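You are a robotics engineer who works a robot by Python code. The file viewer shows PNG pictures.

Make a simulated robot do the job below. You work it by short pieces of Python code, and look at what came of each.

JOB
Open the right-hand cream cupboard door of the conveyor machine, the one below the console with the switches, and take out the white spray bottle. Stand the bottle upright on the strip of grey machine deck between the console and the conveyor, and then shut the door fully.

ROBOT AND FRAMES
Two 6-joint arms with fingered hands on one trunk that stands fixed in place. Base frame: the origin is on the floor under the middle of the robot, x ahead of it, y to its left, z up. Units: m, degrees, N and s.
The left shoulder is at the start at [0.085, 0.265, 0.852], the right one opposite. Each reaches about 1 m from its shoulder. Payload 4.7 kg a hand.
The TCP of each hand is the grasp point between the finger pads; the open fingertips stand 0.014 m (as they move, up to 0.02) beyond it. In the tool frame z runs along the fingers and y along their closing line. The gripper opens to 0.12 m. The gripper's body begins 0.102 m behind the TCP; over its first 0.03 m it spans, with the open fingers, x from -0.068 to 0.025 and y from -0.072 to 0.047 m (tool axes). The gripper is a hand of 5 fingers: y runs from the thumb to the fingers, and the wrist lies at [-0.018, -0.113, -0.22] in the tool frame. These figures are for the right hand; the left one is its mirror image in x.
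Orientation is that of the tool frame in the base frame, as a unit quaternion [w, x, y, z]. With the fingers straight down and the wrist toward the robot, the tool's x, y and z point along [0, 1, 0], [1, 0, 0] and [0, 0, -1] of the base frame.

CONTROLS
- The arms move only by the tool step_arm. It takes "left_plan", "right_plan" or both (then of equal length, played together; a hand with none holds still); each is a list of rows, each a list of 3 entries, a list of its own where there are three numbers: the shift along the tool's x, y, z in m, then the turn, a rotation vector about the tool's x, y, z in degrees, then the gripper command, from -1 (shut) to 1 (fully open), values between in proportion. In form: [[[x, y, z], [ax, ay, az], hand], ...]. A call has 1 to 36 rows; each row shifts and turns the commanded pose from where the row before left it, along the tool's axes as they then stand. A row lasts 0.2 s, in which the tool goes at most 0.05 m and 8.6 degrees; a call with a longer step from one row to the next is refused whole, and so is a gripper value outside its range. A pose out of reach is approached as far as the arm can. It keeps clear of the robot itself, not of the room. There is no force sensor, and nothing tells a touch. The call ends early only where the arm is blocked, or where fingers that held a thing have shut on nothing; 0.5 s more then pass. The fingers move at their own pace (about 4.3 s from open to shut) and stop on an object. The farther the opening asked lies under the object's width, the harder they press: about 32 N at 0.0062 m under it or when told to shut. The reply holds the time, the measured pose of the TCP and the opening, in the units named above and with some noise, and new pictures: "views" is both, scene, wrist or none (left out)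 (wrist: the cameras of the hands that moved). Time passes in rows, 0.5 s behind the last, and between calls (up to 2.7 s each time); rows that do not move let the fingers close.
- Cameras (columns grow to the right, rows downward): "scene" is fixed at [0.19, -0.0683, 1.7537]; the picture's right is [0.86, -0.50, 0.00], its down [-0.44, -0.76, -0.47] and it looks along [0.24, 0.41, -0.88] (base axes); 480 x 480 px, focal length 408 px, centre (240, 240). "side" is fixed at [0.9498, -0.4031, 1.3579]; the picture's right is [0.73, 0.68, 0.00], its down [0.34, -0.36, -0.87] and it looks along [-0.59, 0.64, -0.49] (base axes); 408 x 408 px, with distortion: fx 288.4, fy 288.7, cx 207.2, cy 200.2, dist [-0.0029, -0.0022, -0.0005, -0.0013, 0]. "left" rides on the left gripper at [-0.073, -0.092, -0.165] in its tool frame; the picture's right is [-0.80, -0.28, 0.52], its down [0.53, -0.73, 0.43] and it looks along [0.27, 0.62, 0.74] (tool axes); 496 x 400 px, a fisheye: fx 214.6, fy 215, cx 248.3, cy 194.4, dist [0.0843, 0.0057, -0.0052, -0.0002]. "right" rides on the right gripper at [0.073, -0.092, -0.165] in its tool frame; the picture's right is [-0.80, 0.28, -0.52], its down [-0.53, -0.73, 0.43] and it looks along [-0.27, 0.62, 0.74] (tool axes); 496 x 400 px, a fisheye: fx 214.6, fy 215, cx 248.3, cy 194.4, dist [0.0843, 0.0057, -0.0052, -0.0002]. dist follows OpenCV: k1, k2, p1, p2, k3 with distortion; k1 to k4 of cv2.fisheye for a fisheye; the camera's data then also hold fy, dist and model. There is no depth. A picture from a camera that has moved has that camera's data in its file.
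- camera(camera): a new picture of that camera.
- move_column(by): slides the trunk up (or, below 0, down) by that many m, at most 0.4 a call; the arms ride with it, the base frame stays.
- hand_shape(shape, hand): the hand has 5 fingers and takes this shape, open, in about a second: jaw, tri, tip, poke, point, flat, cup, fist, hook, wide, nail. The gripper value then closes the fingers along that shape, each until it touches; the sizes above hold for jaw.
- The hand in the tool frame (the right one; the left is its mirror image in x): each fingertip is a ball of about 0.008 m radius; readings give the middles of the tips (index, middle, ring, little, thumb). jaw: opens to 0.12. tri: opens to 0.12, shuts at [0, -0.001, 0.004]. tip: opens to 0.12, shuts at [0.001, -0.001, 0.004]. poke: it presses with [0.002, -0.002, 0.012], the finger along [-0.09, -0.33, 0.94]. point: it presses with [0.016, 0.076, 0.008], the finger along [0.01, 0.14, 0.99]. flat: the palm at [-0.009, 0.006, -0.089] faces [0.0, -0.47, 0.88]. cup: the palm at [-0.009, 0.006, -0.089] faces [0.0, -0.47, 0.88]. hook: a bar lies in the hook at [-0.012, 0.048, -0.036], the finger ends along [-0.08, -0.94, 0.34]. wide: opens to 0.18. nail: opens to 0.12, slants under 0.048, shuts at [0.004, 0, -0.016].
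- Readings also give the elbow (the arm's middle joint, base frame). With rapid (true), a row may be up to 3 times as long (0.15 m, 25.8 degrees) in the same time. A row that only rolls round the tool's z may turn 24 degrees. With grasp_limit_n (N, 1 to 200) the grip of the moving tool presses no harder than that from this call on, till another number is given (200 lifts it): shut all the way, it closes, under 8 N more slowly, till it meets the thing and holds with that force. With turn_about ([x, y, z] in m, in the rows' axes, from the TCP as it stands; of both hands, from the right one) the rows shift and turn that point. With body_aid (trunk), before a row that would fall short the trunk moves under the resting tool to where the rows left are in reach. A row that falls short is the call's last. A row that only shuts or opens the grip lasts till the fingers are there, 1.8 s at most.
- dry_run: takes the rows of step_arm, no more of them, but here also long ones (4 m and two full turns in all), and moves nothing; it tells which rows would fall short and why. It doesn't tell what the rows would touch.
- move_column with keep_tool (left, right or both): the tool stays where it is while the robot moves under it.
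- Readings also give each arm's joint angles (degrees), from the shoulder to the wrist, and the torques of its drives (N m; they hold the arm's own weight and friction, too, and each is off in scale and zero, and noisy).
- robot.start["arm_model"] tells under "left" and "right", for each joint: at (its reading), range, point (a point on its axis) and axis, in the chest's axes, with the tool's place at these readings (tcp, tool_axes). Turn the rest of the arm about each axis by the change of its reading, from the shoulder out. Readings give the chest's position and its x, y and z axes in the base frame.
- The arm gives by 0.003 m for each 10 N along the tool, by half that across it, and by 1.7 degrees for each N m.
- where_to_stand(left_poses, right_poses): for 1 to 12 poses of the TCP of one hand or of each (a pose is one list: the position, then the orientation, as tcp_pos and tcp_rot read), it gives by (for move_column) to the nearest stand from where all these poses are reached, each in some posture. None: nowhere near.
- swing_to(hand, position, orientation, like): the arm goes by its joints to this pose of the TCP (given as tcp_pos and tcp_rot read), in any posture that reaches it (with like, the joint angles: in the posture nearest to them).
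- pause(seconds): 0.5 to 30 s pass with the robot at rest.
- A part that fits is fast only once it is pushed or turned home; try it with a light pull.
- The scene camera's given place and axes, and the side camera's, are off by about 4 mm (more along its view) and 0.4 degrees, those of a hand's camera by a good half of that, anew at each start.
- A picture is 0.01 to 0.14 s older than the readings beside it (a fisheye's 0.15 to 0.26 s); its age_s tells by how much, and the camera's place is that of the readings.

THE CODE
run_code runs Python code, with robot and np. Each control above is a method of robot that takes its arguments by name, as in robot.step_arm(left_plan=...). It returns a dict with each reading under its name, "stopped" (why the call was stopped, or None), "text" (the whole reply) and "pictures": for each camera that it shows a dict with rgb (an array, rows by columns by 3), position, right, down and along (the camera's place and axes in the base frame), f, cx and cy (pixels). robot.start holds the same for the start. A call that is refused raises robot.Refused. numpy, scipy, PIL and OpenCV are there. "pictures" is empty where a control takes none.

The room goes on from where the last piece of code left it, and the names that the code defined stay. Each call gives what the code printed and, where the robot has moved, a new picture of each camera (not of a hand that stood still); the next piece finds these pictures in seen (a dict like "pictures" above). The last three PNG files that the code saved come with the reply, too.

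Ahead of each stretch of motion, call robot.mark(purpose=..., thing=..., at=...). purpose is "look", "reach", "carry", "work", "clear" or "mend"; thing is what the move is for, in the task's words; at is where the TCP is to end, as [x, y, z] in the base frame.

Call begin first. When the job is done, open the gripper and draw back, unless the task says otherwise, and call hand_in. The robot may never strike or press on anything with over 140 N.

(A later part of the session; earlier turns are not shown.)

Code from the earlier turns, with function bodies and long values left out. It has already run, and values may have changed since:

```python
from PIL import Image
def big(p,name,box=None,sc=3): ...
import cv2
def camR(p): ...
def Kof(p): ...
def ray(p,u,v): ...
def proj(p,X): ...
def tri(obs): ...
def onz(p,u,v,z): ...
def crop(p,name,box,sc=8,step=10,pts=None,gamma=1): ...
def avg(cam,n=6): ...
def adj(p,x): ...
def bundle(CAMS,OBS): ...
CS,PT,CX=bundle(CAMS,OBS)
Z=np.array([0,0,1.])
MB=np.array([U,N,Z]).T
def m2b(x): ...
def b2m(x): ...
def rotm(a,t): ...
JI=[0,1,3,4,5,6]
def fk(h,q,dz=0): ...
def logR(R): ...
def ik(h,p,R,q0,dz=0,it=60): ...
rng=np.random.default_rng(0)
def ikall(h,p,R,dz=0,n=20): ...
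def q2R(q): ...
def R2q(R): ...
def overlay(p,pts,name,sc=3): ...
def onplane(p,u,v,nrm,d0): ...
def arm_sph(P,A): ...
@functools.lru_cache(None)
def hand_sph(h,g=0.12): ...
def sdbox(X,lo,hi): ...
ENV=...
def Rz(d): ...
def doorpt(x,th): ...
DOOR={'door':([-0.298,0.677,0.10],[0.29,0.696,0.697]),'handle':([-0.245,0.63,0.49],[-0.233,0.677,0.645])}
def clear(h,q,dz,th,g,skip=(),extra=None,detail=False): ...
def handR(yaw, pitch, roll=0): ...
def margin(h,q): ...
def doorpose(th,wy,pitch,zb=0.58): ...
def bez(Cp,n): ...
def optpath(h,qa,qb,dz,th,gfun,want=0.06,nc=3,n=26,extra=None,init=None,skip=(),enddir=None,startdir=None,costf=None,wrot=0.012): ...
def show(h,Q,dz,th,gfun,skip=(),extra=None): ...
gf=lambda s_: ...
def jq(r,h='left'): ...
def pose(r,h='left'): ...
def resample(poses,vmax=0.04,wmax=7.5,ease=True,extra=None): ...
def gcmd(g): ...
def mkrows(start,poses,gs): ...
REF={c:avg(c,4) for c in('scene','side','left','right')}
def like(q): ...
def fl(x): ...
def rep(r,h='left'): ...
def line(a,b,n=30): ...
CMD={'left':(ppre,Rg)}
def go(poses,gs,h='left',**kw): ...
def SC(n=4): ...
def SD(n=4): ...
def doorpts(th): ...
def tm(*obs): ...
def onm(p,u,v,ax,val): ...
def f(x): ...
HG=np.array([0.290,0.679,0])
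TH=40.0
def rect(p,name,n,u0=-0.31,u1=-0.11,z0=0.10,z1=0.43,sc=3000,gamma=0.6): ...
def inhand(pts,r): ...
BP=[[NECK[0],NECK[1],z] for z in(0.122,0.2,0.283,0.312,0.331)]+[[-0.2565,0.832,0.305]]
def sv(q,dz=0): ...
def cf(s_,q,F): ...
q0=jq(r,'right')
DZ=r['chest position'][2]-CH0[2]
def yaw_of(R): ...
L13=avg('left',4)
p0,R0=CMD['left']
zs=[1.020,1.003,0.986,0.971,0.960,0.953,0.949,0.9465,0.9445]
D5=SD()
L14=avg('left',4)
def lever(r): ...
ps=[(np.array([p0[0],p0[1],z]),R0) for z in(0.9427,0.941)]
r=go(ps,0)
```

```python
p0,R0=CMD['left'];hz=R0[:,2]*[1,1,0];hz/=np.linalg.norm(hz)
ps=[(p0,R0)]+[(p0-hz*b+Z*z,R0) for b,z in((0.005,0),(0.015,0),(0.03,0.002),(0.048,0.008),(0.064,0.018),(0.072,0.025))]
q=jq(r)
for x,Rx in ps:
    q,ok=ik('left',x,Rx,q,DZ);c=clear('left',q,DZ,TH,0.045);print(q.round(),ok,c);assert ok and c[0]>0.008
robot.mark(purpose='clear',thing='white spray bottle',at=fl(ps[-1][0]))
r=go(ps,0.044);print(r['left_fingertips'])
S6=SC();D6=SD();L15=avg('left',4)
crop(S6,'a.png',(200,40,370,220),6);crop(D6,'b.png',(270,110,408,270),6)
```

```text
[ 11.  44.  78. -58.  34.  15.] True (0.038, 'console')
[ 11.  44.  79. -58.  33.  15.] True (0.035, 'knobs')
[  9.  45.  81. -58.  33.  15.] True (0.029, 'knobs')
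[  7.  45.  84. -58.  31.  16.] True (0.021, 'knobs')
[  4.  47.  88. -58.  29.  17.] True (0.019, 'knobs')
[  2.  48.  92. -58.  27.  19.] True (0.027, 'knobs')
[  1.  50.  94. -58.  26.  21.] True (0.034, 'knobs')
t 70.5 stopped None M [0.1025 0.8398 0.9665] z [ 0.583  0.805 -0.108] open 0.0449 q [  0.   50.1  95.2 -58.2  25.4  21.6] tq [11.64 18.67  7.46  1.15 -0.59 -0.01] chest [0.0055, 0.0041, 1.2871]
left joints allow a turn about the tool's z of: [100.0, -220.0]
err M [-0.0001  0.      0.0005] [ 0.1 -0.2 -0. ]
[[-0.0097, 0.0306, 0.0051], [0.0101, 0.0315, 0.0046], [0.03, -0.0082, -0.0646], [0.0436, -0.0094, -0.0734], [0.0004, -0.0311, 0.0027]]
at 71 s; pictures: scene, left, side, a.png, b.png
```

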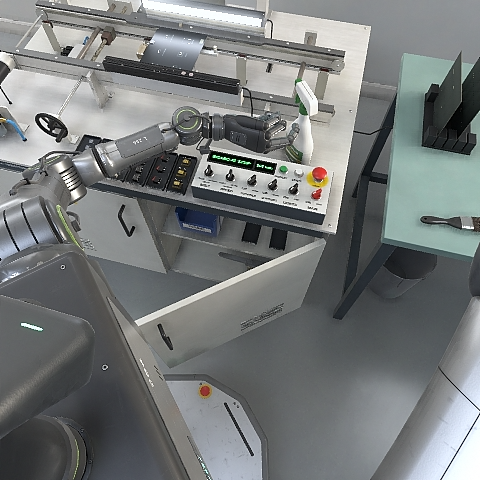

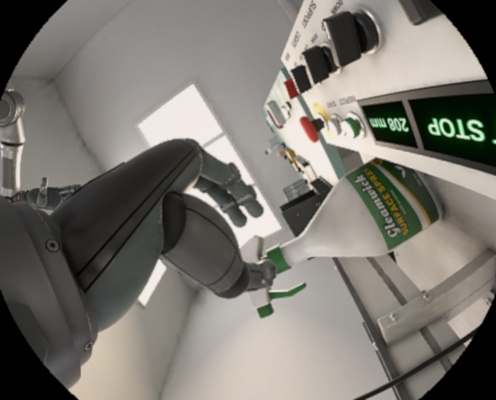

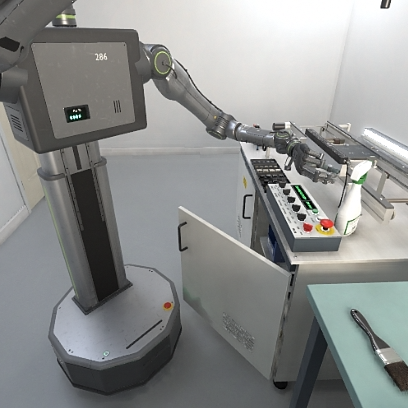

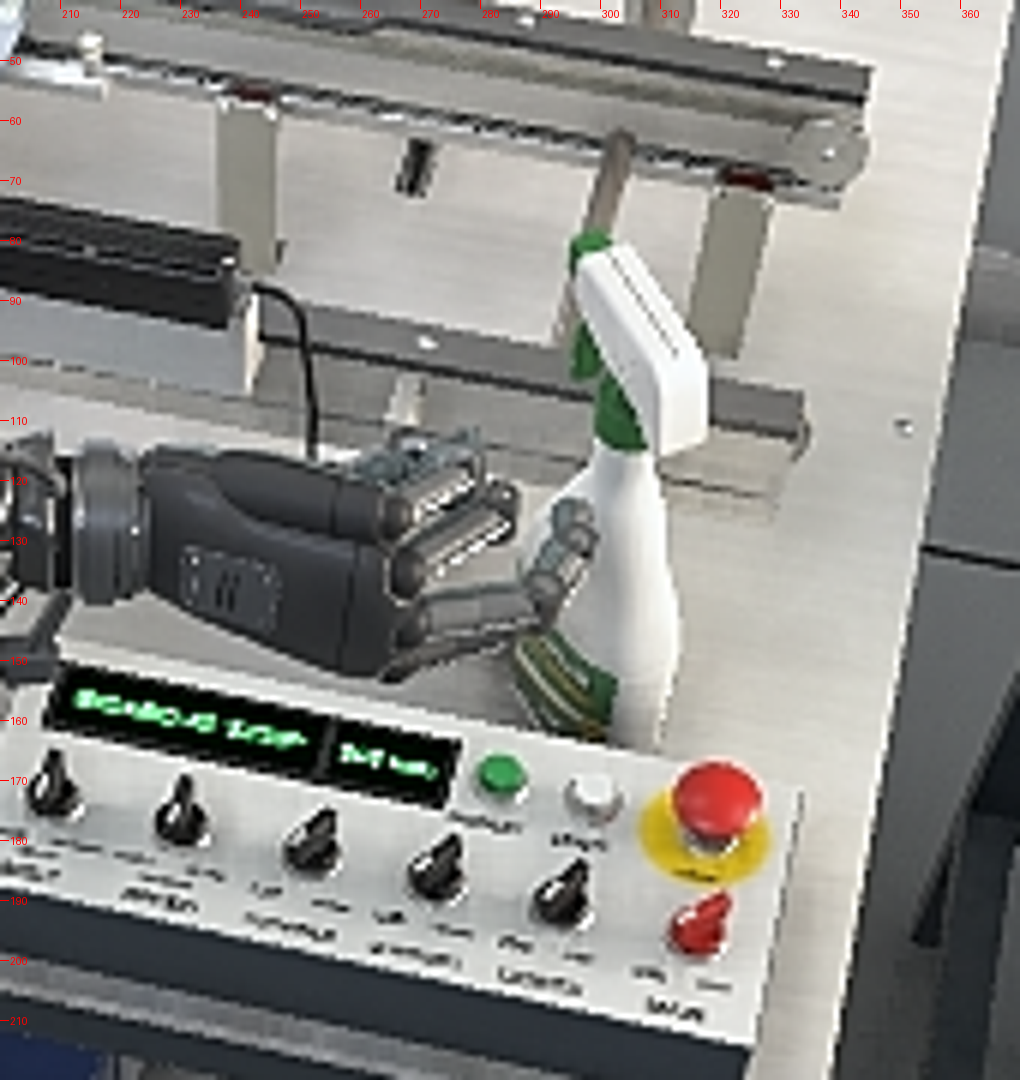

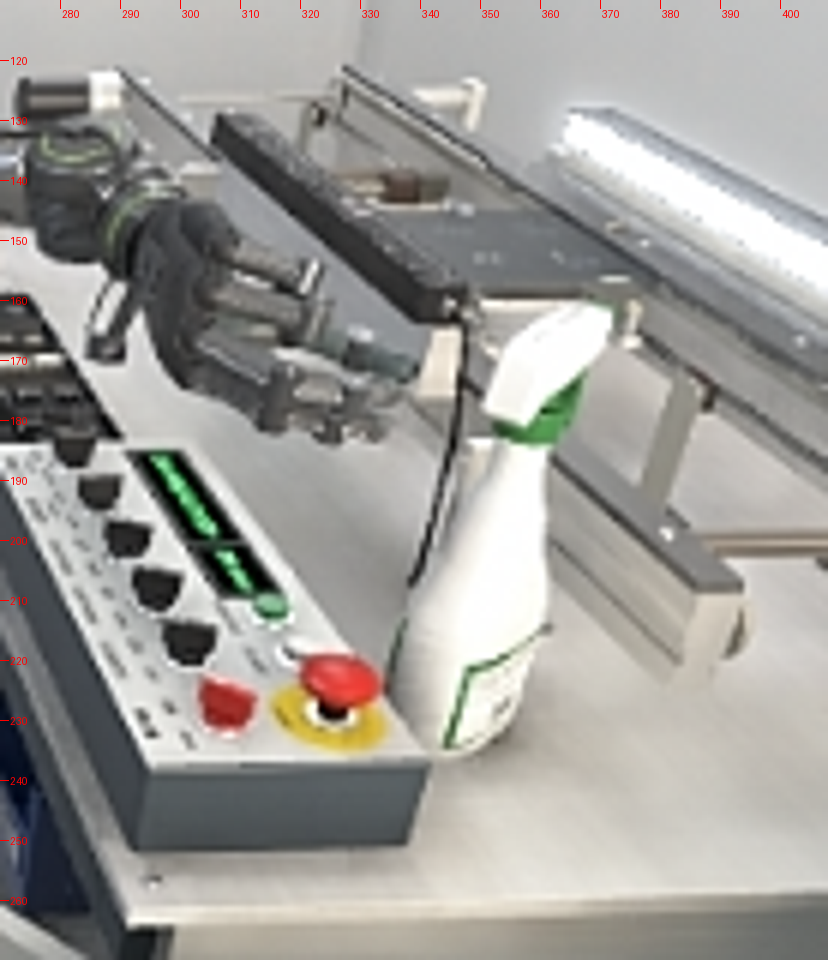

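```python
ENV['bottle']=([0.10,0.85,0.77],[0.195,0.95,1.025])
qn=jq(r)
Cg,rg=hand_sph('left',0.01);tipmask=(Cg[:,2]>-0.02)&(Cg[:,0]<0.02)
def pushpose(th,rad,zc,yaw,pitch,roll,gap=0.0):
    R=handR(yaw,pitch,roll);nd=m2b(Rz(th)@[0,1,0]);ext=((Cg@R.T)@nd+rg)[tipmask].max()
    return m2b(doorpt([0.29-rad,0.677,zc],th))-nd*(ext+gap),R
def bodydoor(q,th):
    t,R,P,A=fk('left',q,DZ);Ca,ra=arm_sph(P,A);m=Cg[:,2]<-0.06
    X=np.vstack([Ca,Cg[m]@R.T+t]);rr=np.r_[ra,rg[m]];Md=(X@MB-HG)@Rz(th)+HG
    return (sdbox(Md,*DOOR['door'])-rr).min()
out=[]
for rad in(0.33,0.38,0.43):
 for zc in(0.63,0.655):
  for pitch in(25,35,45,55):
   for roll in(180,200,160):
    for y0,y40 in((-20,-20),(-30,-20),(-30,-30),(-35,-15),(-40,-25)):
        q=np.array([-25,35,85,-60,30,20.]);okk=True;mc=9;mb=9;ms=9;mm=99;mt=9
        for th in np.linspace(0,43,7):
            q,ok=ik('left',*pushpose(th,rad,zc,y0+(y40-y0)*th/43,pitch,roll),q,DZ)
            if not ok: okk=False;break
            if th==0:q0=q
            c=clear('left',q,DZ,th,0.01,('door',),detail=True);mt=min(mt,c['trunk'],c['column']);mc=min(mc,min(c.values()));mb=min(mb,bodydoor(q,th));ms=min(ms,sv(q));mm=min(mm,margin('left',q))
        if okk and mc>0.012 and mb>0.018 and ms>0.04 and mm>8 and mt>0.03: out.append((round(mt,3),rad,zc,pitch,roll,y0,y40,round(mc,3),round(mb,3),round(ms,3),q0.round(),q.round()))
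for o in sorted(out,key=lambda o:-o[0])[:25]: print(*o)
```

```text
at 71 s; pictures: none, as the robot has not moved
```

```python
def evalpush(rad,zc,pitch,roll,y0,y40):
    q=np.array([-25,35,85,-60,30,20.]);mc=(9,'');mb=9;ms=9;mm=99;mt=9
    for th in np.linspace(0,43,7):
        q,ok=ik('left',*pushpose(th,rad,zc,y0+(y40-y0)*th/43,pitch,roll),q,DZ)
        if not ok: return None
        if th==0:q0=q
        c=clear('left',q,DZ,th,0.01,('door',),detail=True);mt=min(mt,c['trunk'],c['column']);mc=min(mc,min((round(float(v),3),k) for k,v in c.items() if k not in('trunk','column')));mb=min(mb,bodydoor(q,th));ms=min(ms,sv(q));mm=min(mm,margin('left',q))
    return round(float(mt),3),mc,round(float(mb),3),round(float(ms),3),round(mm),q0.round(),q.round()
out=[]
for rad in(0.28,0.33,0.39,0.45):
 for zc in(0.58,0.62,0.65):
  for pitch in(20,35,50):
   for roll in(180,160,200):
    for y0,y40 in((-20,-25),(-25,-20),(-25,-35),(-30,-30)):
        e=evalpush(rad,zc,pitch,roll,y0,y40)
        if e: out.append((round(min(e[0]/0.03,e[1][0]/0.015,e[2]/0.018,e[3]/0.04,e[4]/8),2),rad,zc,pitch,roll,y0,y40,*e))
for o in sorted(out,key=lambda o:-o[0])[:25]: print(*o)
```

```text
0.17 0.39 0.65 20 180 -25 -20 0.006 (0.006, 'top') 0.003 0.059 19 [-23.  31.  76. -32.  36. -24.] [-42.  -4.  97. -63.  30. -25.]
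0.07 0.45 0.65 20 180 -25 -20 0.002 (0.006, 'top') 0.003 0.071 18 [-26.  35.  71. -25.  43. -29.] [-48.  -3.  97. -55.  35. -33.]
0.06 0.28 0.62 35 180 -25 -20 0.022 (0.014, 'top') 0.001 0.048 21 [-15.  26.  82. -80.  29.  27.] [ -27.   -2.   98. -116.   26.   39.]
0.06 0.39 0.62 35 180 -25 -20 0.013 (0.014, 'top') 0.001 0.048 21 [-21.  33.  77. -56.  33.   8.] [-40.  -2. 101. -96.  28.  17.]
-0.0 0.28 0.65 35 200 -25 -20 0.019 (0.005, 'top') -0.0 0.071 19 [ -15.   28.   93. -112.   38.   46.] [ -27.   -3.  109. -145.   42.   51.]
-0.0 0.33 0.65 35 200 -25 -20 0.013 (0.005, 'top') -0.0 0.065 20 [ -19.   33.   92. -102.   35.   39.] [ -33.   -3.  112. -141.   41.   45.]
-0.0 0.39 0.65 35 200 -25 -20 0.008 (0.005, 'top') -0.0 0.058 19 [-23.  38.  90. -88.  33.  29.] [ -41.   -4.  113. -133.   39.   37.]
-0.0 0.45 0.62 35 200 -25 -20 0.005 (0.005, 'handle') -0.0 0.053 20 [-25.  39.  80. -71.  35.   9.] [ -46.   -3.  108. -119.   34.   21.]
-0.03 0.45 0.65 35 200 -25 -20 -0.001 (0.005, 'top') -0.0 0.052 18 [-27.  42.  86. -73.  33.  15.] [ -48.   -3.  114. -124.   37.   26.]
-0.06 0.45 0.65 20 180 -20 -25 0.016 (0.004, 'top') -0.001 0.075 19 [-27.  34.  74. -21.  37. -31.] [-47.  -1.  96. -59.  38. -30.]
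-0.06 0.45 0.65 20 200 -20 -25 0.006 (0.011, 'handle') -0.001 0.049 17 [-29.  36.  83. -46.  26. -22.] [-49.  -2. 104. -89.  32. -19.]
-0.13 0.28 0.65 50 200 -25 -20 0.035 (-0.002, 'top') -0.002 0.097 15 [ -10.   32.   92. -116.   52.   63.] [ -21.    1.  112. -149.   60.   70.]
-0.13 0.33 0.65 50 200 -25 -20 0.03 (-0.002, 'top') -0.002 0.091 17 [ -14.   36.   92. -109.   50.   58.] [ -27.    1.  115. -147.   59.   66.]
-0.13 0.39 0.65 50 200 -25 -20 0.025 (-0.002, 'top') -0.002 0.082 21 [-19.  41.  90. -99.  46.  51.] [ -36.    0.  118. -143.   56.   60.]
-0.13 0.45 0.65 50 200 -25 -20 0.02 (-0.002, 'top') -0.002 0.074 23 [-23.  46.  87. -87.  44.  41.] [ -43.    0.  120. -138.   52.   54.]
-0.17 0.45 0.62 50 180 -25 -20 0.02 (0.008, 'top') -0.003 0.056 22 [-22.  41.  78. -67.  39.  33.] [ -44.    0.  109. -118.   36.   49.]
-0.22 0.28 0.62 50 180 -25 -20 0.032 (0.008, 'top') -0.004 0.07 24 [ -12.   29.   85. -102.   38.   61.] [ -24.    1.  104. -138.   40.   73.]
-0.22 0.28 0.65 20 180 -25 -20 0.014 (0.006, 'top') -0.004 0.043 19 [-17.  24.  81. -50.  28. -11.] [-30.  -4.  95. -78.  23.  -9.]
-0.22 0.28 0.65 35 200 -20 -25 0.028 (0.002, 'top') -0.004 0.069 23 [ -16.   27.   94. -119.   35.   54.] [ -26.   -0.  109. -140.   45.   47.]
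-0.22 0.28 0.65 50 200 -20 -25 0.041 (-0.003, 'top') -0.004 0.096 19 [ -11.   31.   94. -120.   50.   69.] [ -20.    3.  111. -145.   62.   66.]
-0.22 0.33 0.62 50 180 -25 -20 0.029 (0.007, 'top') -0.004 0.066 23 [-15.  33.  84. -92.  37.  54.] [ -30.    0.  107. -134.   39.   67.]
-0.22 0.33 0.65 35 200 -20 -25 0.023 (0.002, 'top') -0.004 0.061 22 [ -19.   31.   94. -110.   32.   48.] [ -32.   -1.  111. -136.   44.   41.]
-0.22 0.39 0.62 50 180 -25 -20 0.024 (0.008, 'top') -0.004 0.06 23 [-19.  37.  82. -80.  37.  44.] [ -37.    0.  109. -127.   38.   59.]
-0.22 0.39 0.65 35 200 -20 -25 0.018 (0.002, 'top') -0.004 0.054 22 [-24.  36.  92. -95.  30.  37.] [ -40.   -1.  113. -130.   42.   33.]
-0.22 0.39 0.65 50 200 -20 -25 0.032 (-0.003, 'top') -0.004 0.079 24 [ -20.   40.   92. -103.   43.   58.] [ -35.    2.  118. -140.   58.   57.]
at 71 s; pictures: none, as the robot has not moved
```

```python
tipmask=(Cg[:,2]>-0.045)&(Cg[:,0]<0.02)
def pushR(th,rad,zc,R,gap=0.0):
    nd=m2b(Rz(th)@[0,1,0]);ext=((Cg@R.T)@nd+rg)[tipmask].max()
    return m2b(doorpt([0.29-rad,0.677,zc],th))-nd*(ext+gap),R
def score(q,th):
    c=clear('left',q,DZ,th,0.01,('door',),detail=True)
    return np.array([min(c['trunk'],c['column']),min(v for k,v in c.items() if k not in('trunk','column')),bodydoor(q,th),sv(q),margin('left',q)/200])
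NEED=np.array([0.04,0.03,0.03,0.06,0.05])
for th in(42,20,0):
    out=[]
    for i in range(2500):
        yaw=rng.uniform(-70,60);pitch=rng.uniform(10,90);roll=rng.uniform(150,330);rad=rng.choice([0.33,0.38,0.43]);zc=rng.choice([0.62,0.65])
        q,ok=ik('left',*pushR(th,rad,zc,handR(yaw,pitch,roll)),[-20,25,100,-110,45,20],DZ,30)
        if not ok or q[4]<0: continue
        sc=score(q,th);out.append((round(float((sc/NEED).min()),2),round(yaw),round(pitch),round(roll),rad,zc,sc.round(3),q.round()))
    print(th)
    for o in sorted(out,key=lambda o:-o[0])[:10]: print(*o)
```

```text
42
0.39 55 70 280 0.38 0.65 [0.039 0.127 0.012 0.122 0.02 ] [ -12.    2.  113. -160.  105.   92.]
0.39 26 71 264 0.33 0.65 [0.041 0.159 0.012 0.129 0.026] [  -8.    3.  109. -159.  104.   80.]
0.36 28 71 245 0.43 0.65 [0.034 0.079 0.011 0.121 0.036] [ -26.    2.  122. -157.   88.   90.]
0.35 3 70 252 0.43 0.65 [0.033 0.062 0.01  0.114 0.025] [ -22.    1.  120. -159.  102.   61.]
0.35 31 72 246 0.43 0.65 [0.037 0.079 0.01  0.122 0.042] [ -26.    3.  121. -156.   88.   93.]
0.34 44 73 239 0.43 0.65 [0.032 0.074 0.01  0.126 0.028] [ -29.    2.  122. -158.   79.  109.]
0.33 -1 67 242 0.38 0.65 [0.036 0.111 0.01  0.122 0.03 ] [ -19.    2.  118. -158.   96.   67.]
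0.33 -3 67 240 0.38 0.65 [0.036 0.111 0.01  0.122 0.031] [ -19.    2.  118. -158.   96.   66.]
0.32 53 75 276 0.43 0.65 [0.046 0.078 0.01  0.122 0.062] [ -20.    5.  118. -152.   99.   93.]
0.3 37 76 280 0.38 0.65 [0.046 0.117 0.009 0.125 0.028] [ -10.    4.  110. -153.  109.   77.]
20
1.3 -9 23 151 0.38 0.62 [0.054 0.042 0.039 0.11  0.158] [-30.   9.  78.  -0.  39. -43.]
1.24 -5 28 154 0.38 0.62 [0.05  0.053 0.037 0.108 0.153] [-32.   8.  84.   2.  29. -46.]
1.18 -6 28 157 0.33 0.62 [0.047 0.072 0.037 0.081 0.146] [-28.   6.  85.  -3.  22. -44.]
1.14 -16 14 170 0.38 0.65 [0.067 0.041 0.034 0.099 0.166] [-33.  13.  84. -18.  36. -46.]
1.13 -15 19 174 0.38 0.65 [0.068 0.051 0.034 0.075 0.159] [-34.  14.  90. -27.  27. -37.]
1.1 -16 12 162 0.38 0.65 [0.065 0.033 0.035 0.107 0.175] [-31.  12.  78. -11.  45. -47.]
1.08 -12 21 161 0.38 0.62 [0.061 0.032 0.038 0.103 0.171] [-31.  11.  79. -11.  37. -43.]
1.08 -4 29 150 0.43 0.65 [0.052 0.032 0.048 0.11  0.138] [-38.   9.  90.   7.  29. -44.]
1.03 2 14 161 0.38 0.62 [0.041 0.066 0.05  0.107 0.137] [-29.   4.  75.   9.  42. -68.]
1.03 -15 23 169 0.38 0.62 [0.068 0.031 0.033 0.083 0.171] [-32.  13.  84. -24.  30. -35.]
0
1.24 -10 28 235 0.43 0.62 [0.123 0.037 0.041 0.083 0.105] [ -24.   31.   95. -143.   36.   51.]
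1.17 -32 16 203 0.38 0.62 [0.125 0.038 0.035 0.073 0.227] [-21.  32.  73. -53.  37. -30.]
1.12 -33 20 242 0.33 0.62 [0.112 0.035 0.034 0.077 0.163] [ -18.   27.   91. -131.   37.   11.]
1.11 -12 35 216 0.33 0.62 [0.113 0.033 0.036 0.083 0.153] [ -17.   27.   93. -133.   39.   58.]
1.09 -5 29 217 0.33 0.62 [0.099 0.033 0.044 0.078 0.079] [ -18.   22.   94. -148.   31.   67.]
1.06 -5 34 217 0.33 0.62 [0.105 0.032 0.04  0.089 0.092] [ -17.   24.   95. -146.   38.   70.]
1.05 -14 27 229 0.43 0.62 [0.126 0.039 0.04  0.063 0.173] [ -25.   32.   92. -129.   30.   40.]
1.04 -9 35 233 0.43 0.62 [0.13  0.031 0.035 0.092 0.135] [ -23.   34.   95. -137.   42.   54.]
1.01 -12 31 222 0.43 0.62 [0.129 0.038 0.039 0.061 0.201] [ -25.   33.   92. -124.   30.   45.]
0.99 -24 34 221 0.33 0.62 [0.12  0.03  0.03  0.084 0.2  ] [ -16.   29.   92. -124.   43.   38.]
at 71 s; pictures: none, as the robot has not moved
```

```python
G=0.10
Cg,rg=hand_sph('left',G);tipmask=(Cg[:,2]>-0.02)&(Cg[:,1]<0)
TT=np.array([0,-0.009-G/2,0.003])
def pushpose(th,rad,zc,yaw,pitch,roll,gap=0.0):
    R=handR(yaw,pitch,roll);nd=m2b(Rz(th)@[0,1,0])
    return m2b(doorpt([0.29-rad,0.677,zc],th))-nd*(0.009+gap)-R@TT,R
def evalpush(rad,zc,pitch,roll,y0,y40):
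    q=np.array([-25,35,85,-60,30,20.]);mc=(9,'');mb=9;ms=9;mm=99;mt=9
    for th in np.linspace(0,42.5,7):
        q,ok=ik('left',*pushpose(th,rad,zc,y0+(y40-y0)*th/42.5,pitch,roll),q,DZ)
        if not ok: return None
        if th==0:q0=q
        c=clear('left',q,DZ,th,G,('door',),detail=True);mt=min(mt,c['trunk'],c['column']);mc=min(mc,min((round(float(v),3),k) for k,v in c.items() if k not in('trunk','column')));mb=min(mb,bodydoor(q,th));ms=min(ms,sv(q));mm=min(mm,margin('left',q))
    return round(float(mt),3),mc,round(float(mb),3),round(float(ms),3),round(mm),q0.round(),q.round()
out=[]
for rad in(0.28,0.33,0.39,0.45):
 for zc in(0.63,0.66):
  for pitch in(25,35,45,55):
   for roll in(180,165,195):
    for y0,y40 in((-20,-25),(-25,-20),(-20,-32),(-30,-30),(-15,-20)):
        e=evalpush(rad,zc,pitch,roll,y0,y40)
        if e: out.append((round(min(e[0]/0.035,e[1][0]/0.02,e[2]/0.02,e[3]/0.045,e[4]/8),2),rad,zc,pitch,roll,y0,y40,*e))
for o in sorted(out,key=lambda o:-o[0])[:20]: print(*o)
```

```text
0.8 0.28 0.63 55 180 -30 -30 0.033 (0.019, 'top') 0.016 0.089 24 [  -8.   26.   88. -112.   48.   70.] [ -19.    1.  105. -139.   54.   73.]
0.8 0.28 0.63 55 195 -30 -30 0.032 (0.029, 'top') 0.016 0.105 20 [  -7.   26.   89. -117.   57.   63.] [ -18.    0.  106. -144.   64.   65.]
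0.8 0.33 0.63 55 180 -30 -30 0.029 (0.019, 'top') 0.016 0.084 23 [ -12.   31.   89. -104.   46.   66.] [ -26.   -0.  109. -137.   54.   69.]
0.8 0.33 0.63 55 195 -30 -30 0.028 (0.029, 'top') 0.016 0.1 22 [ -11.   30.   89. -111.   55.   59.] [ -24.   -0.  110. -142.   63.   61.]
0.77 0.28 0.63 55 195 -20 -25 0.027 (0.028, 'top') 0.019 0.101 17 [  -7.   24.   91. -125.   52.   74.] [ -18.   -1.  106. -147.   61.   69.]
0.77 0.28 0.66 45 195 -20 -32 0.027 (0.02, 'top') 0.017 0.091 22 [ -11.   23.   97. -128.   45.   71.] [ -22.   -1.  110. -141.   58.   55.]
0.71 0.28 0.66 45 180 -30 -30 0.025 (0.018, 'top') 0.02 0.075 22 [ -12.   26.   94. -109.   40.   63.] [ -24.   -1.  109. -135.   48.   63.]
0.7 0.28 0.63 55 195 -20 -32 0.034 (0.028, 'top') 0.014 0.101 21 [  -7.   24.   91. -125.   52.   74.] [ -18.    1.  106. -143.   65.   63.]
0.7 0.28 0.66 55 195 -20 -25 0.027 (0.014, 'top') 0.022 0.107 15 [  -8.   26.   96. -126.   55.   79.] [ -18.   -1.  111. -149.   66.   72.]
0.7 0.28 0.66 55 195 -20 -32 0.034 (0.014, 'top') 0.018 0.107 20 [  -8.   26.   96. -126.   55.   79.] [ -18.    1.  111. -144.   69.   66.]
0.7 0.33 0.63 55 195 -20 -32 0.03 (0.028, 'top') 0.014 0.095 23 [ -11.   28.   91. -119.   50.   71.] [ -24.    0.  109. -141.   64.   60.]
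0.7 0.33 0.66 55 195 -20 -32 0.03 (0.014, 'top') 0.018 0.099 22 [ -12.   30.   97. -120.   52.   77.] [ -25.    0.  115. -142.   68.   63.]
0.7 0.39 0.63 55 195 -20 -32 0.025 (0.028, 'top') 0.014 0.086 23 [ -16.   34.   91. -110.   47.   66.] [ -32.   -0.  113. -139.   63.   55.]
0.7 0.39 0.66 55 195 -20 -32 0.025 (0.014, 'top') 0.018 0.089 23 [ -17.   36.   96. -111.   48.   71.] [ -33.   -0.  118. -140.   66.   58.]
0.69 0.28 0.66 45 195 -30 -30 0.024 (0.019, 'top') 0.019 0.093 21 [ -11.   26.   95. -117.   49.   58.] [ -22.   -2.  110. -143.   57.   56.]
0.69 0.39 0.63 55 180 -30 -30 0.024 (0.019, 'top') 0.016 0.079 22 [-17.  35.  88. -94.  44.  59.] [ -33.   -1.  112. -133.   52.   63.]
0.65 0.28 0.66 55 195 -30 -30 0.032 (0.013, 'top') 0.019 0.109 19 [  -8.   28.   94. -118.   59.   68.] [ -18.    0.  111. -145.   68.   68.]
0.65 0.33 0.66 55 195 -30 -30 0.028 (0.013, 'top') 0.019 0.102 20 [ -12.   33.   95. -112.   56.   64.] [ -25.   -0.  115. -144.   67.   64.]
0.63 0.28 0.63 55 195 -25 -20 0.022 (0.028, 'top') 0.022 0.103 13 [  -7.   25.   90. -121.   55.   68.] [ -18.   -3.  106. -151.   59.   73.]
0.63 0.28 0.63 55 195 -15 -20 0.022 (0.027, 'top') 0.022 0.101 13 [  -7.   23.   91. -130.   50.   81.] [ -18.   -3.  106. -151.   59.   73.]
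at 71 s; pictures: none, as the robot has not moved
```

```python
G=0.118
Cg,rg=hand_sph('left',G);TT=np.array([0.0005,-0.0695,0.0015])
PP_=lambda th,gap=0:pushpose(th,0.36,0.63,-28-4*th/40,55,190,gap)
print(evalpush(0.36,0.63,55,190,-28,-32))
qb,ok=ik('left',*PP_(40,0.022),[-26,0,109,-137,54,69],DZ);print(qb,ok,clear('left',qb,DZ,TH,G,detail=True)['trunk'])
gf=lambda s_:min(G,0.045+s_*0.12)
def cf(s_,q,F): return np.r_[0.05*max(0,24-q[4]),0.05*max(0,q[1]-68),0.1*max(0,q[2]-137)]
sd_=-hz+Z*0.5;sd_/=np.linalg.norm(sd_)
qn,ok=ik('left',*CMD['left'],jq(r),DZ)
Cp,c=optpath('left',qn,qb,DZ,TH,gf,want=0.055,nc=3,costf=cf,startdir=sd_,init=[[-12,58,120,-70,28,40],[-20,30,138,-120,45,70],[-24,0,125,-140,60,70]])
print(c,min(sv(q) for q in bez(Cp,30)));show('left',bez(Cp,18),DZ,TH,gf)
dense=[fk('left',q,DZ)[:2] for q in bez(Cp,200)]
psA,fr=resample(dense,vmax=0.038,wmax=6.5);print(len(psA))
print(robot.dry_run(left_plan=mkrows(CMD['left'],psA+[PP_(t) for t in(40,30,20,10,0)],0.12))['text'])
```

```text
(0.022, (0.031, 'top'), 0.016, 0.091, 21, array([ -14.,   31.,   90., -108.,   50.,   62.]), array([ -28.,   -2.,  111., -139.,   61.,   59.]))
[ -28.8059   -2.6587  110.7391 -139.696    60.7182   58.6394] True 0.017938846853688475
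0.1210791836387555 0.0515778695137384
[  1.  50.  94. -58.  26.  21.] [0.103 0.84  0.966] z [ 0.58  0.8  -0.1 ] (0.012, 'bottle')
[ -2.  53.  98. -58.  26.  25.] [0.091 0.819 0.975] z [ 0.61  0.78 -0.14] (0.027, 'bottle')
[ -5.  54. 102. -61.  26.  30.] [0.087 0.793 0.973] z [ 0.63  0.76 -0.18] (0.042, 'bottle')
[ -7.  54. 106. -67.  27.  35.] [0.088 0.763 0.964] z [ 0.64  0.73 -0.21] (0.057, 'knobs')
[ -9.  52. 110. -73.  28.  40.] [0.092 0.73  0.951] z [ 0.66  0.71 -0.24] (0.062, 'knobs')
[-11.  49. 113. -80.  30.  45.] [0.098 0.695 0.936] z [ 0.67  0.69 -0.27] (0.072, 'knobs')
[-12.  45. 116. -86.  32.  50.] [0.106 0.659 0.92 ] z [ 0.69  0.66 -0.3 ] (0.057, 'knobs')
[-14.  41. 119. -92.  36.  54.] [0.113 0.623 0.905] z [ 0.7   0.63 -0.34] (0.057, 'knobs')
[-15.  37. 122. -97.  41.  57.] [0.12  0.587 0.889] z [ 0.7   0.6  -0.38] (0.069, 'console')
[ -16.   32.  124. -102.   46.   59.] [0.126 0.551 0.873] z [ 0.71  0.56 -0.43] (0.082, 'console')
[ -17.   27.  125. -105.   51.   60.] [0.13  0.517 0.856] z [ 0.71  0.52 -0.47] (0.105, 'console')
[ -19.   23.  126. -108.   57.   61.] [0.134 0.484 0.839] z [ 0.7   0.48 -0.52] (0.101, 'trunk')
[ -20.   18.  126. -110.   62.   61.] [0.135 0.453 0.821] z [ 0.7   0.44 -0.57] (0.087, 'trunk')
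[ -21.   14.  125. -113.   66.   60.] [0.135 0.427 0.799] z [ 0.68  0.4  -0.62] (0.074, 'trunk')
[ -23.   10.  124. -116.   69.   59.] [0.133 0.406 0.771] z [ 0.64  0.38 -0.67] (0.06, 'trunk')
[ -25.    6.  121. -121.   69.   59.] [0.128 0.391 0.734] z [ 0.58  0.38 -0.72] (0.046, 'door')
[ -27.    2.  116. -129.   67.   58.] [0.115 0.382 0.685] z [ 0.47  0.42 -0.78] (0.033, 'trunk')
[ -29.   -3.  111. -140.   61.   59.] [0.087 0.377 0.624] z [ 0.3   0.49 -0.82] (0.018, 'trunk')
19
every row is in reach
left fingertips at the last pose, as now bent (base frame): [[0.43, 0.425, 0.611], [0.447, 0.425, 0.622], [0.419, 0.453, 0.694], [0.425, 0.455, 0.709], [0.428, 0.485, 0.624]]
at 71 s; pictures: scene, side
```

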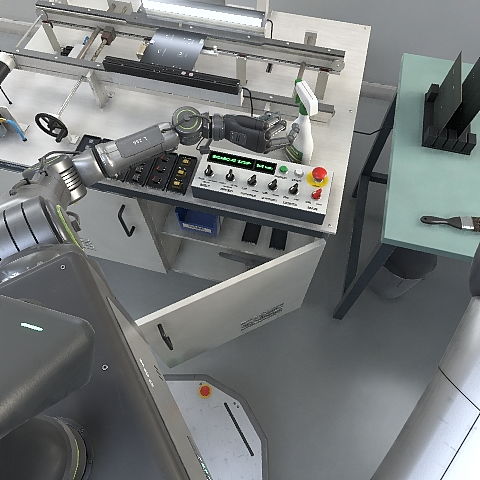

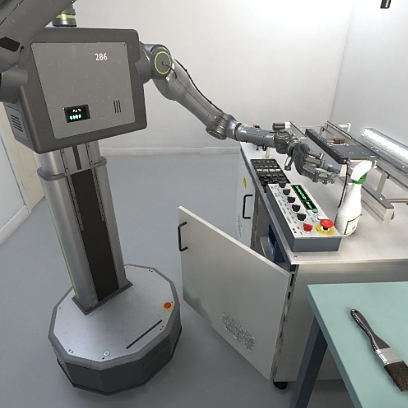

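```python
PP_=lambda th,gap=0:pushpose(th,0.34,0.635,-28-7*th/40,55,187,gap)
print(evalpush(0.34,0.635,55,187,-28,-35.4))
qb,ok=ik('left',*PP_(40,0.016),qb,DZ);print(qb,ok,clear('left',qb,DZ,TH,G,detail=True)['trunk'])
Cp,c=optpath('left',qn,qb,DZ,TH,gf,want=0.055,nc=3,costf=cf,startdir=sd_,init=Cp[1:-1])
cl=[clear('left',q,DZ,TH,gf(i/39)) for i,q in enumerate(bez(Cp,40))];print([c[0] for c in cl])
dense=[fk('left',q,DZ)[:2] for q in bez(Cp,200)]
psA,fr=resample(dense,vmax=0.036,wmax=6.5)
d=robot.dry_run(left_plan=mkrows(CMD['left'],psA+[PP_(40,0.03)]+[PP_(t) for t in(40,30,20,10,0)],0.12));print(d['text'].split('\n')[0])
assert d['text'].startswith('every row') and min(cl)[0]>0.01 and min(sv(q) for q in bez(Cp,30))>0.045
robot.mark(purpose='reach',thing='right-hand cupboard door',at=fl(psA[-1][0]))
r=go(psA,[0.045,0.045]+[0.12]*(len(psA)-2));print(r['left_fingertips'])
S7=SC();D7=SD()
crop(S7,'a.png',(130,190,340,380),5,pts=doorpts(TH),gamma=0.8);crop(D7,'b.png',(130,130,320,400),4,pts=doorpts(TH))
```

```text
(0.028, (0.029, 'top'), 0.019, 0.09, 23, array([ -12.,   30.,   91., -110.,   49.,   66.]), array([ -26.,   -0.,  110., -137.,   62.,   61.]))
[ -26.1131   -0.4344  110.1936 -137.3223   61.5676   60.8393] True 0.02732058285519466
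[0.012, 0.019, 0.025, 0.031, 0.037, 0.045, 0.053, 0.06, 0.061, 0.064, 0.068, 0.074, 0.073, 0.066, 0.059, 0.055, 0.055, 0.059, 0.066, 0.068, 0.072, 0.079, 0.088, 0.098, 0.108, 0.101, 0.095, 0.089, 0.082, 0.076, 0.07, 0.064, 0.059, 0.053, 0.048, 0.041, 0.036, 0.033, 0.027, 0.017]
every row is in reach
t 75.8 stopped None M [0.0964 0.3946 0.6309] z [ 0.326  0.471 -0.82 ] open 0.1154 q [ -26.6   -0.4  110.6 -137.5   61.3   60.9] tq [-0.36 -1.   10.1   1.52 -0.65 -0.06] chest [0.0033, 0.0011, 1.2877]
left joints allow a turn about the tool's z of: [40.0, -50.0]
err M [-0.0023  0.0011 -0.0002] [ 0.2 -0.1 -0.1]
[[-0.0102, 0.0677, 0.0039], [0.0099, 0.0677, 0.0048], [0.03, -0.0082, -0.0646], [0.0436, -0.0094, -0.0734], [-0.0007, -0.0687, 0.0035]]
at 76 s; pictures: scene, left, side, a.png, b.png
```

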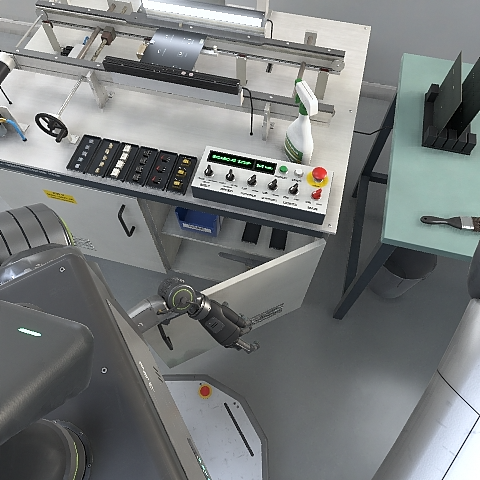

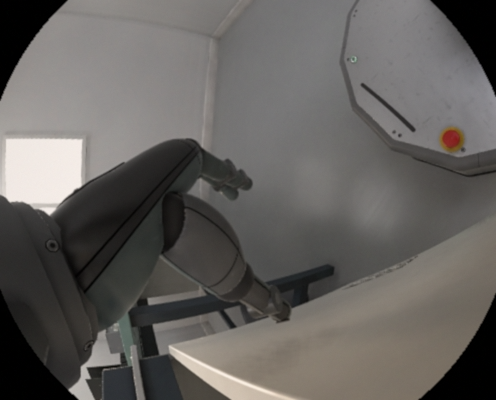

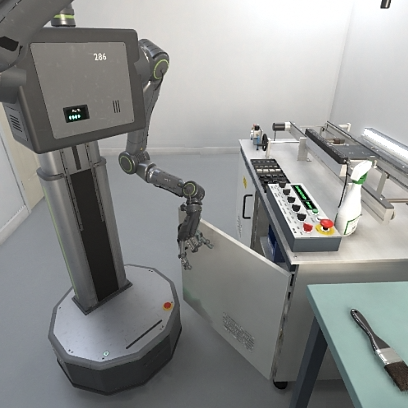

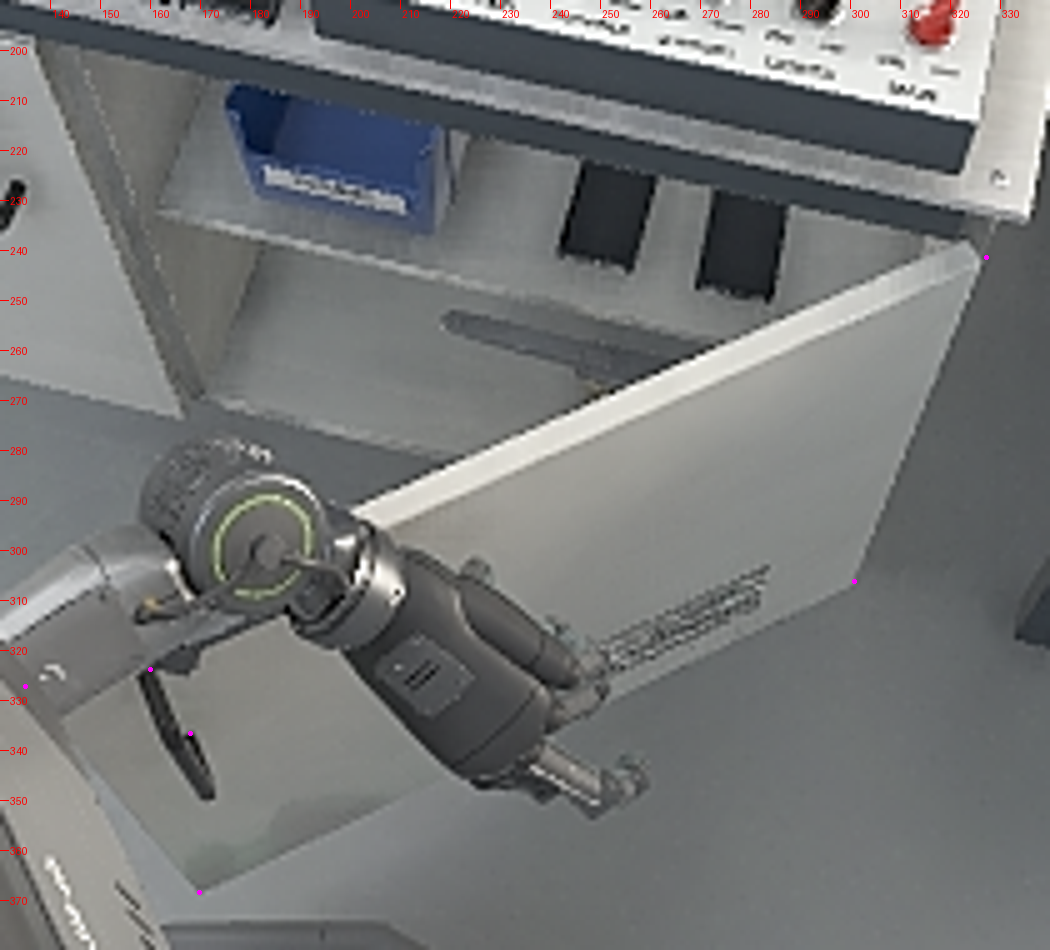

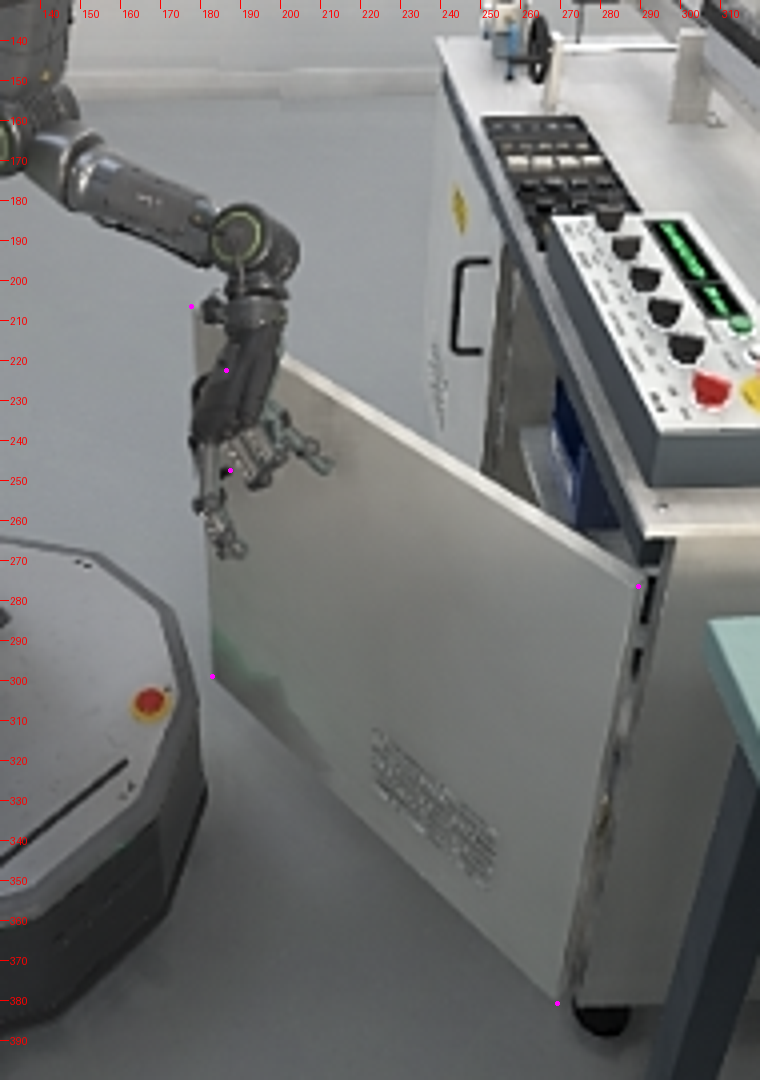

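```python
ths=[39,37.5,35.6,33.4,31,28.5,26,23.5,21,18.5,16,13.6,11.3,9.2,7.3,5.6,4.1,2.9,1.9,1.1,0.5,0.1]
ps=[PP_(40,0.011),PP_(40,0.005),PP_(40,0)]+[PP_(t) for t in ths]
robot.mark(purpose='work',thing='right-hand cupboard door',at=fl(ps[-1][0]))
r=go(ps,0.12);print(r['left_fingertips'])
S8=SC(8);D8=SD(8);L16=avg('left',4)
def side2(a,b,box,name,sc):
    ims=[Image.fromarray(np.array(p['rgb']).astype(np.uint8)).crop(box) for p in(a,b)];w,h=ims[0].size
    im=Image.new('RGB',(2*w*sc,h*sc))
    for i,x in enumerate(ims): im.paste(x.resize((w*sc,h*sc),Image.BICUBIC),(i*w*sc,0))
    im.save(name)
side2(REF['scene'],S8,(115,185,190,285),'a.png',8);side2(REF['side'],D8,(215,170,300,390),'b.png',5);crop(L16,'c.png',(150,150,496,400),3.5,gamma=0.7)
```

```text
t 81.2 stopped None M [0.0051 0.6269 0.6309] z [ 0.264  0.505 -0.821] open 0.118 q [ -13.    30.2   91.7 -110.3   49.2   67.1] tq [ 5.43 12.66  8.78  0.8  -1.13 -0.07] chest [0.0042, 0.0018, 1.2868]
left joints allow a turn about the tool's z of: [80.0, -70.0]
err M [-0.0019 -0.0009 -0.0002] [ 0.2 -0.3 -0. ]
[[-0.0102, 0.0677, 0.0039], [0.0099, 0.0677, 0.0048], [0.03, -0.0082, -0.0646], [0.0436, -0.0094, -0.0734], [-0.0004, -0.0689, 0.0028]]
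at 81 s; pictures: scene, left, side, a.png, b.png, c.png
```

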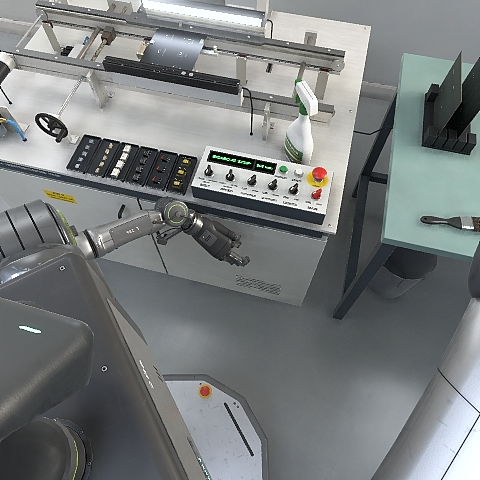

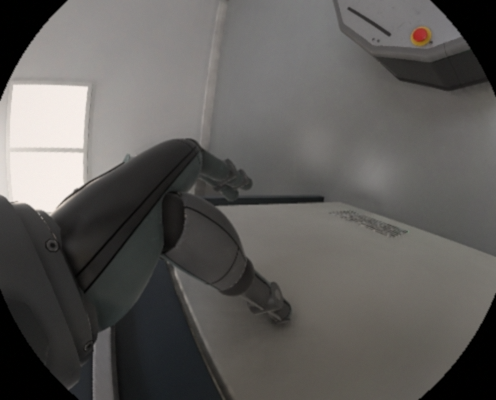

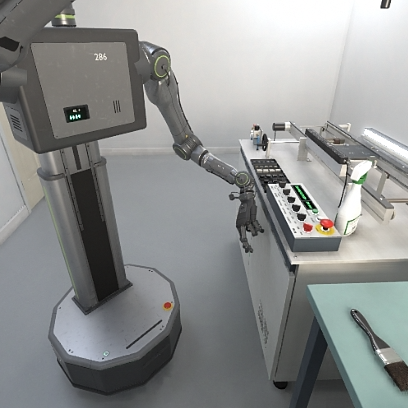

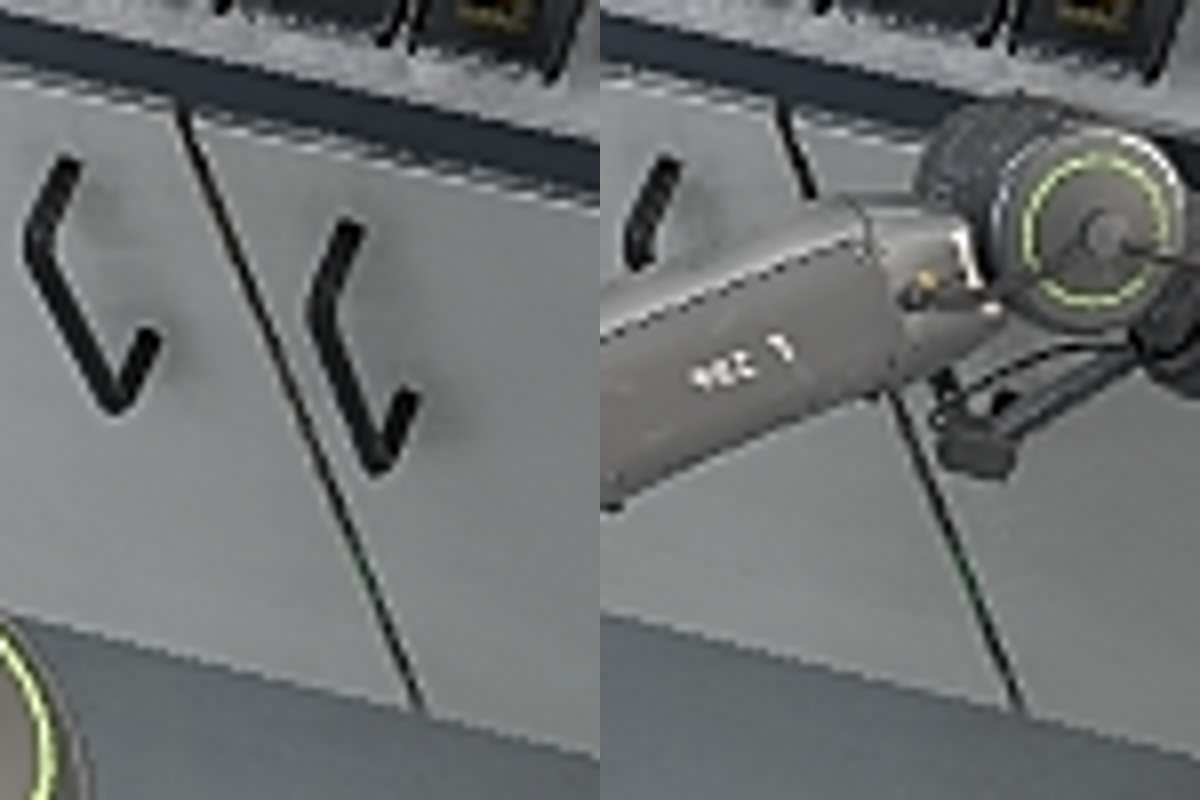

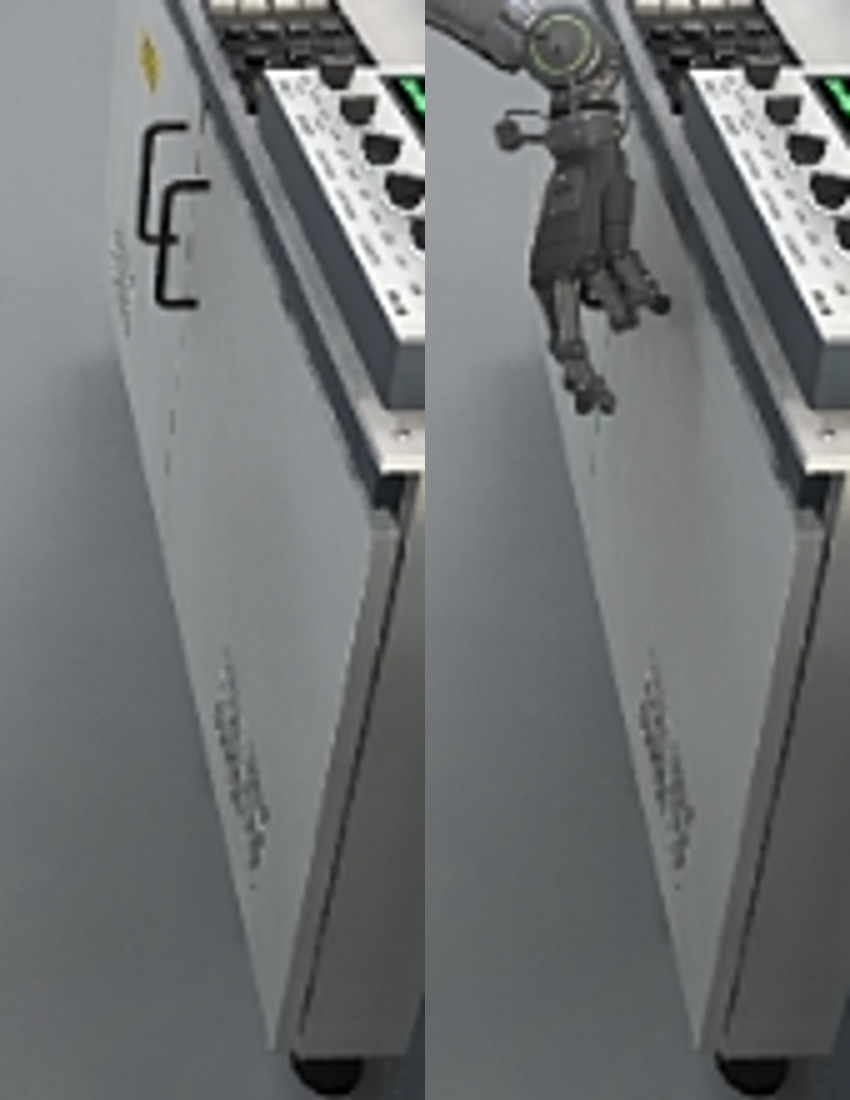

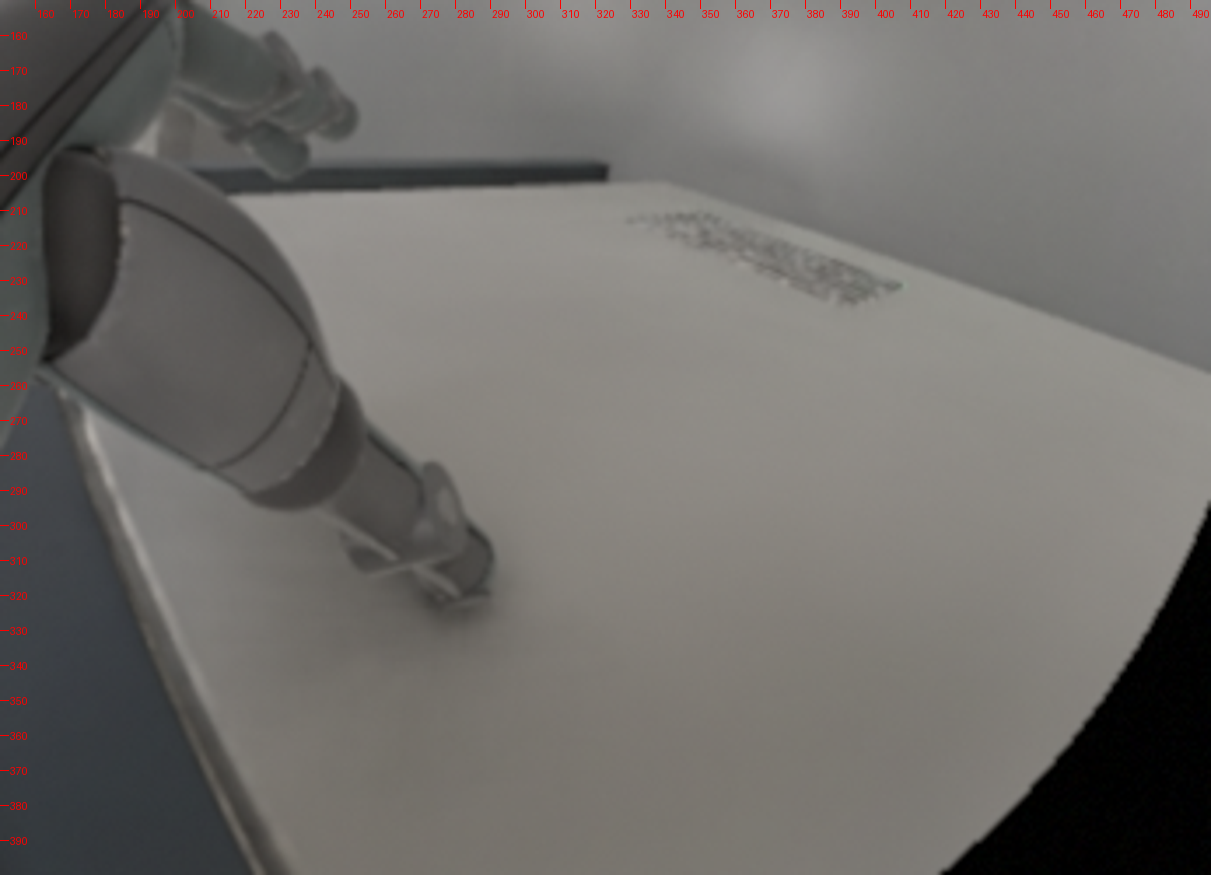

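```python
p0,R0=CMD['left'];pe=p0+m2b([0,-0.16,0.03])
ps,fr=resample(line((p0,R0),(pe,R0)),vmax=0.035)
q=jq(r)
for x,Rx in ps:
    q,ok=ik('left',x,Rx,q,DZ);assert ok and clear('left',q,DZ,0,G)[0]>0.005
robot.mark(purpose='clear',thing='right-hand cupboard door',at=fl(pe))
r=go(ps,0.12)
S9=SC(8);D9=SD(8)
side2(REF['scene'],S9,(30,20,370,320),'a.png',2);side2(REF['side'],D9,(225,150,385,290),'b.png',4);side2(REF['scene'],S9,(115,185,190,285),'c.png',8)
def shift(a,b,box):
    g=lambda p:np.array(p['rgb'],np.float32).mean(2)[box[1]:box[3],box[0]:box[2]]
    W=np.eye(2,3,dtype=np.float32);cc,W=cv2.findTransformECC(g(a),g(b),W,cv2.MOTION_TRANSLATION);return round(cc,3),W[:,2].round(2)
print('handle shift px',shift(REF['scene'],S9,(148,207,168,230)),'knobs',shift(REF['scene'],S9,(198,166,325,205)))
print('nozzle',tm((S9,298.5,81),(D9,370,162)),'collar',tm((S9,303.5,110),(D9,359,181.5)))
```

```text
t 83.2 stopped None M [0.0052 0.4665 0.6591] z [ 0.265  0.505 -0.821] open 0.118 q [ -28.8   17.6  114.1 -127.1   53.2   73.7] tq [-2.23  5.56 10.27  1.33 -0.75 -0.06] chest [0.0037, 0.0015, 1.2868]
left joints allow a turn about the tool's z of: [60.0, -80.0]
err M [-0.0018 -0.0013 -0.002 ] [ 0.2 -0.2  0.1]
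handle shift px (0.997, array([-0.01,  0.07], dtype=float32)) knobs (1.0, array([-0.  , -0.01], dtype=float32))
nozzle (array([0.1156, 0.9434, 1.0101]), [0.0006, 0.0006]) collar (array([0.1433, 0.9067, 0.9541]), [0.0019, 0.0019])
at 83 s; pictures: scene, left, side, a.png, b.png, c.png
```

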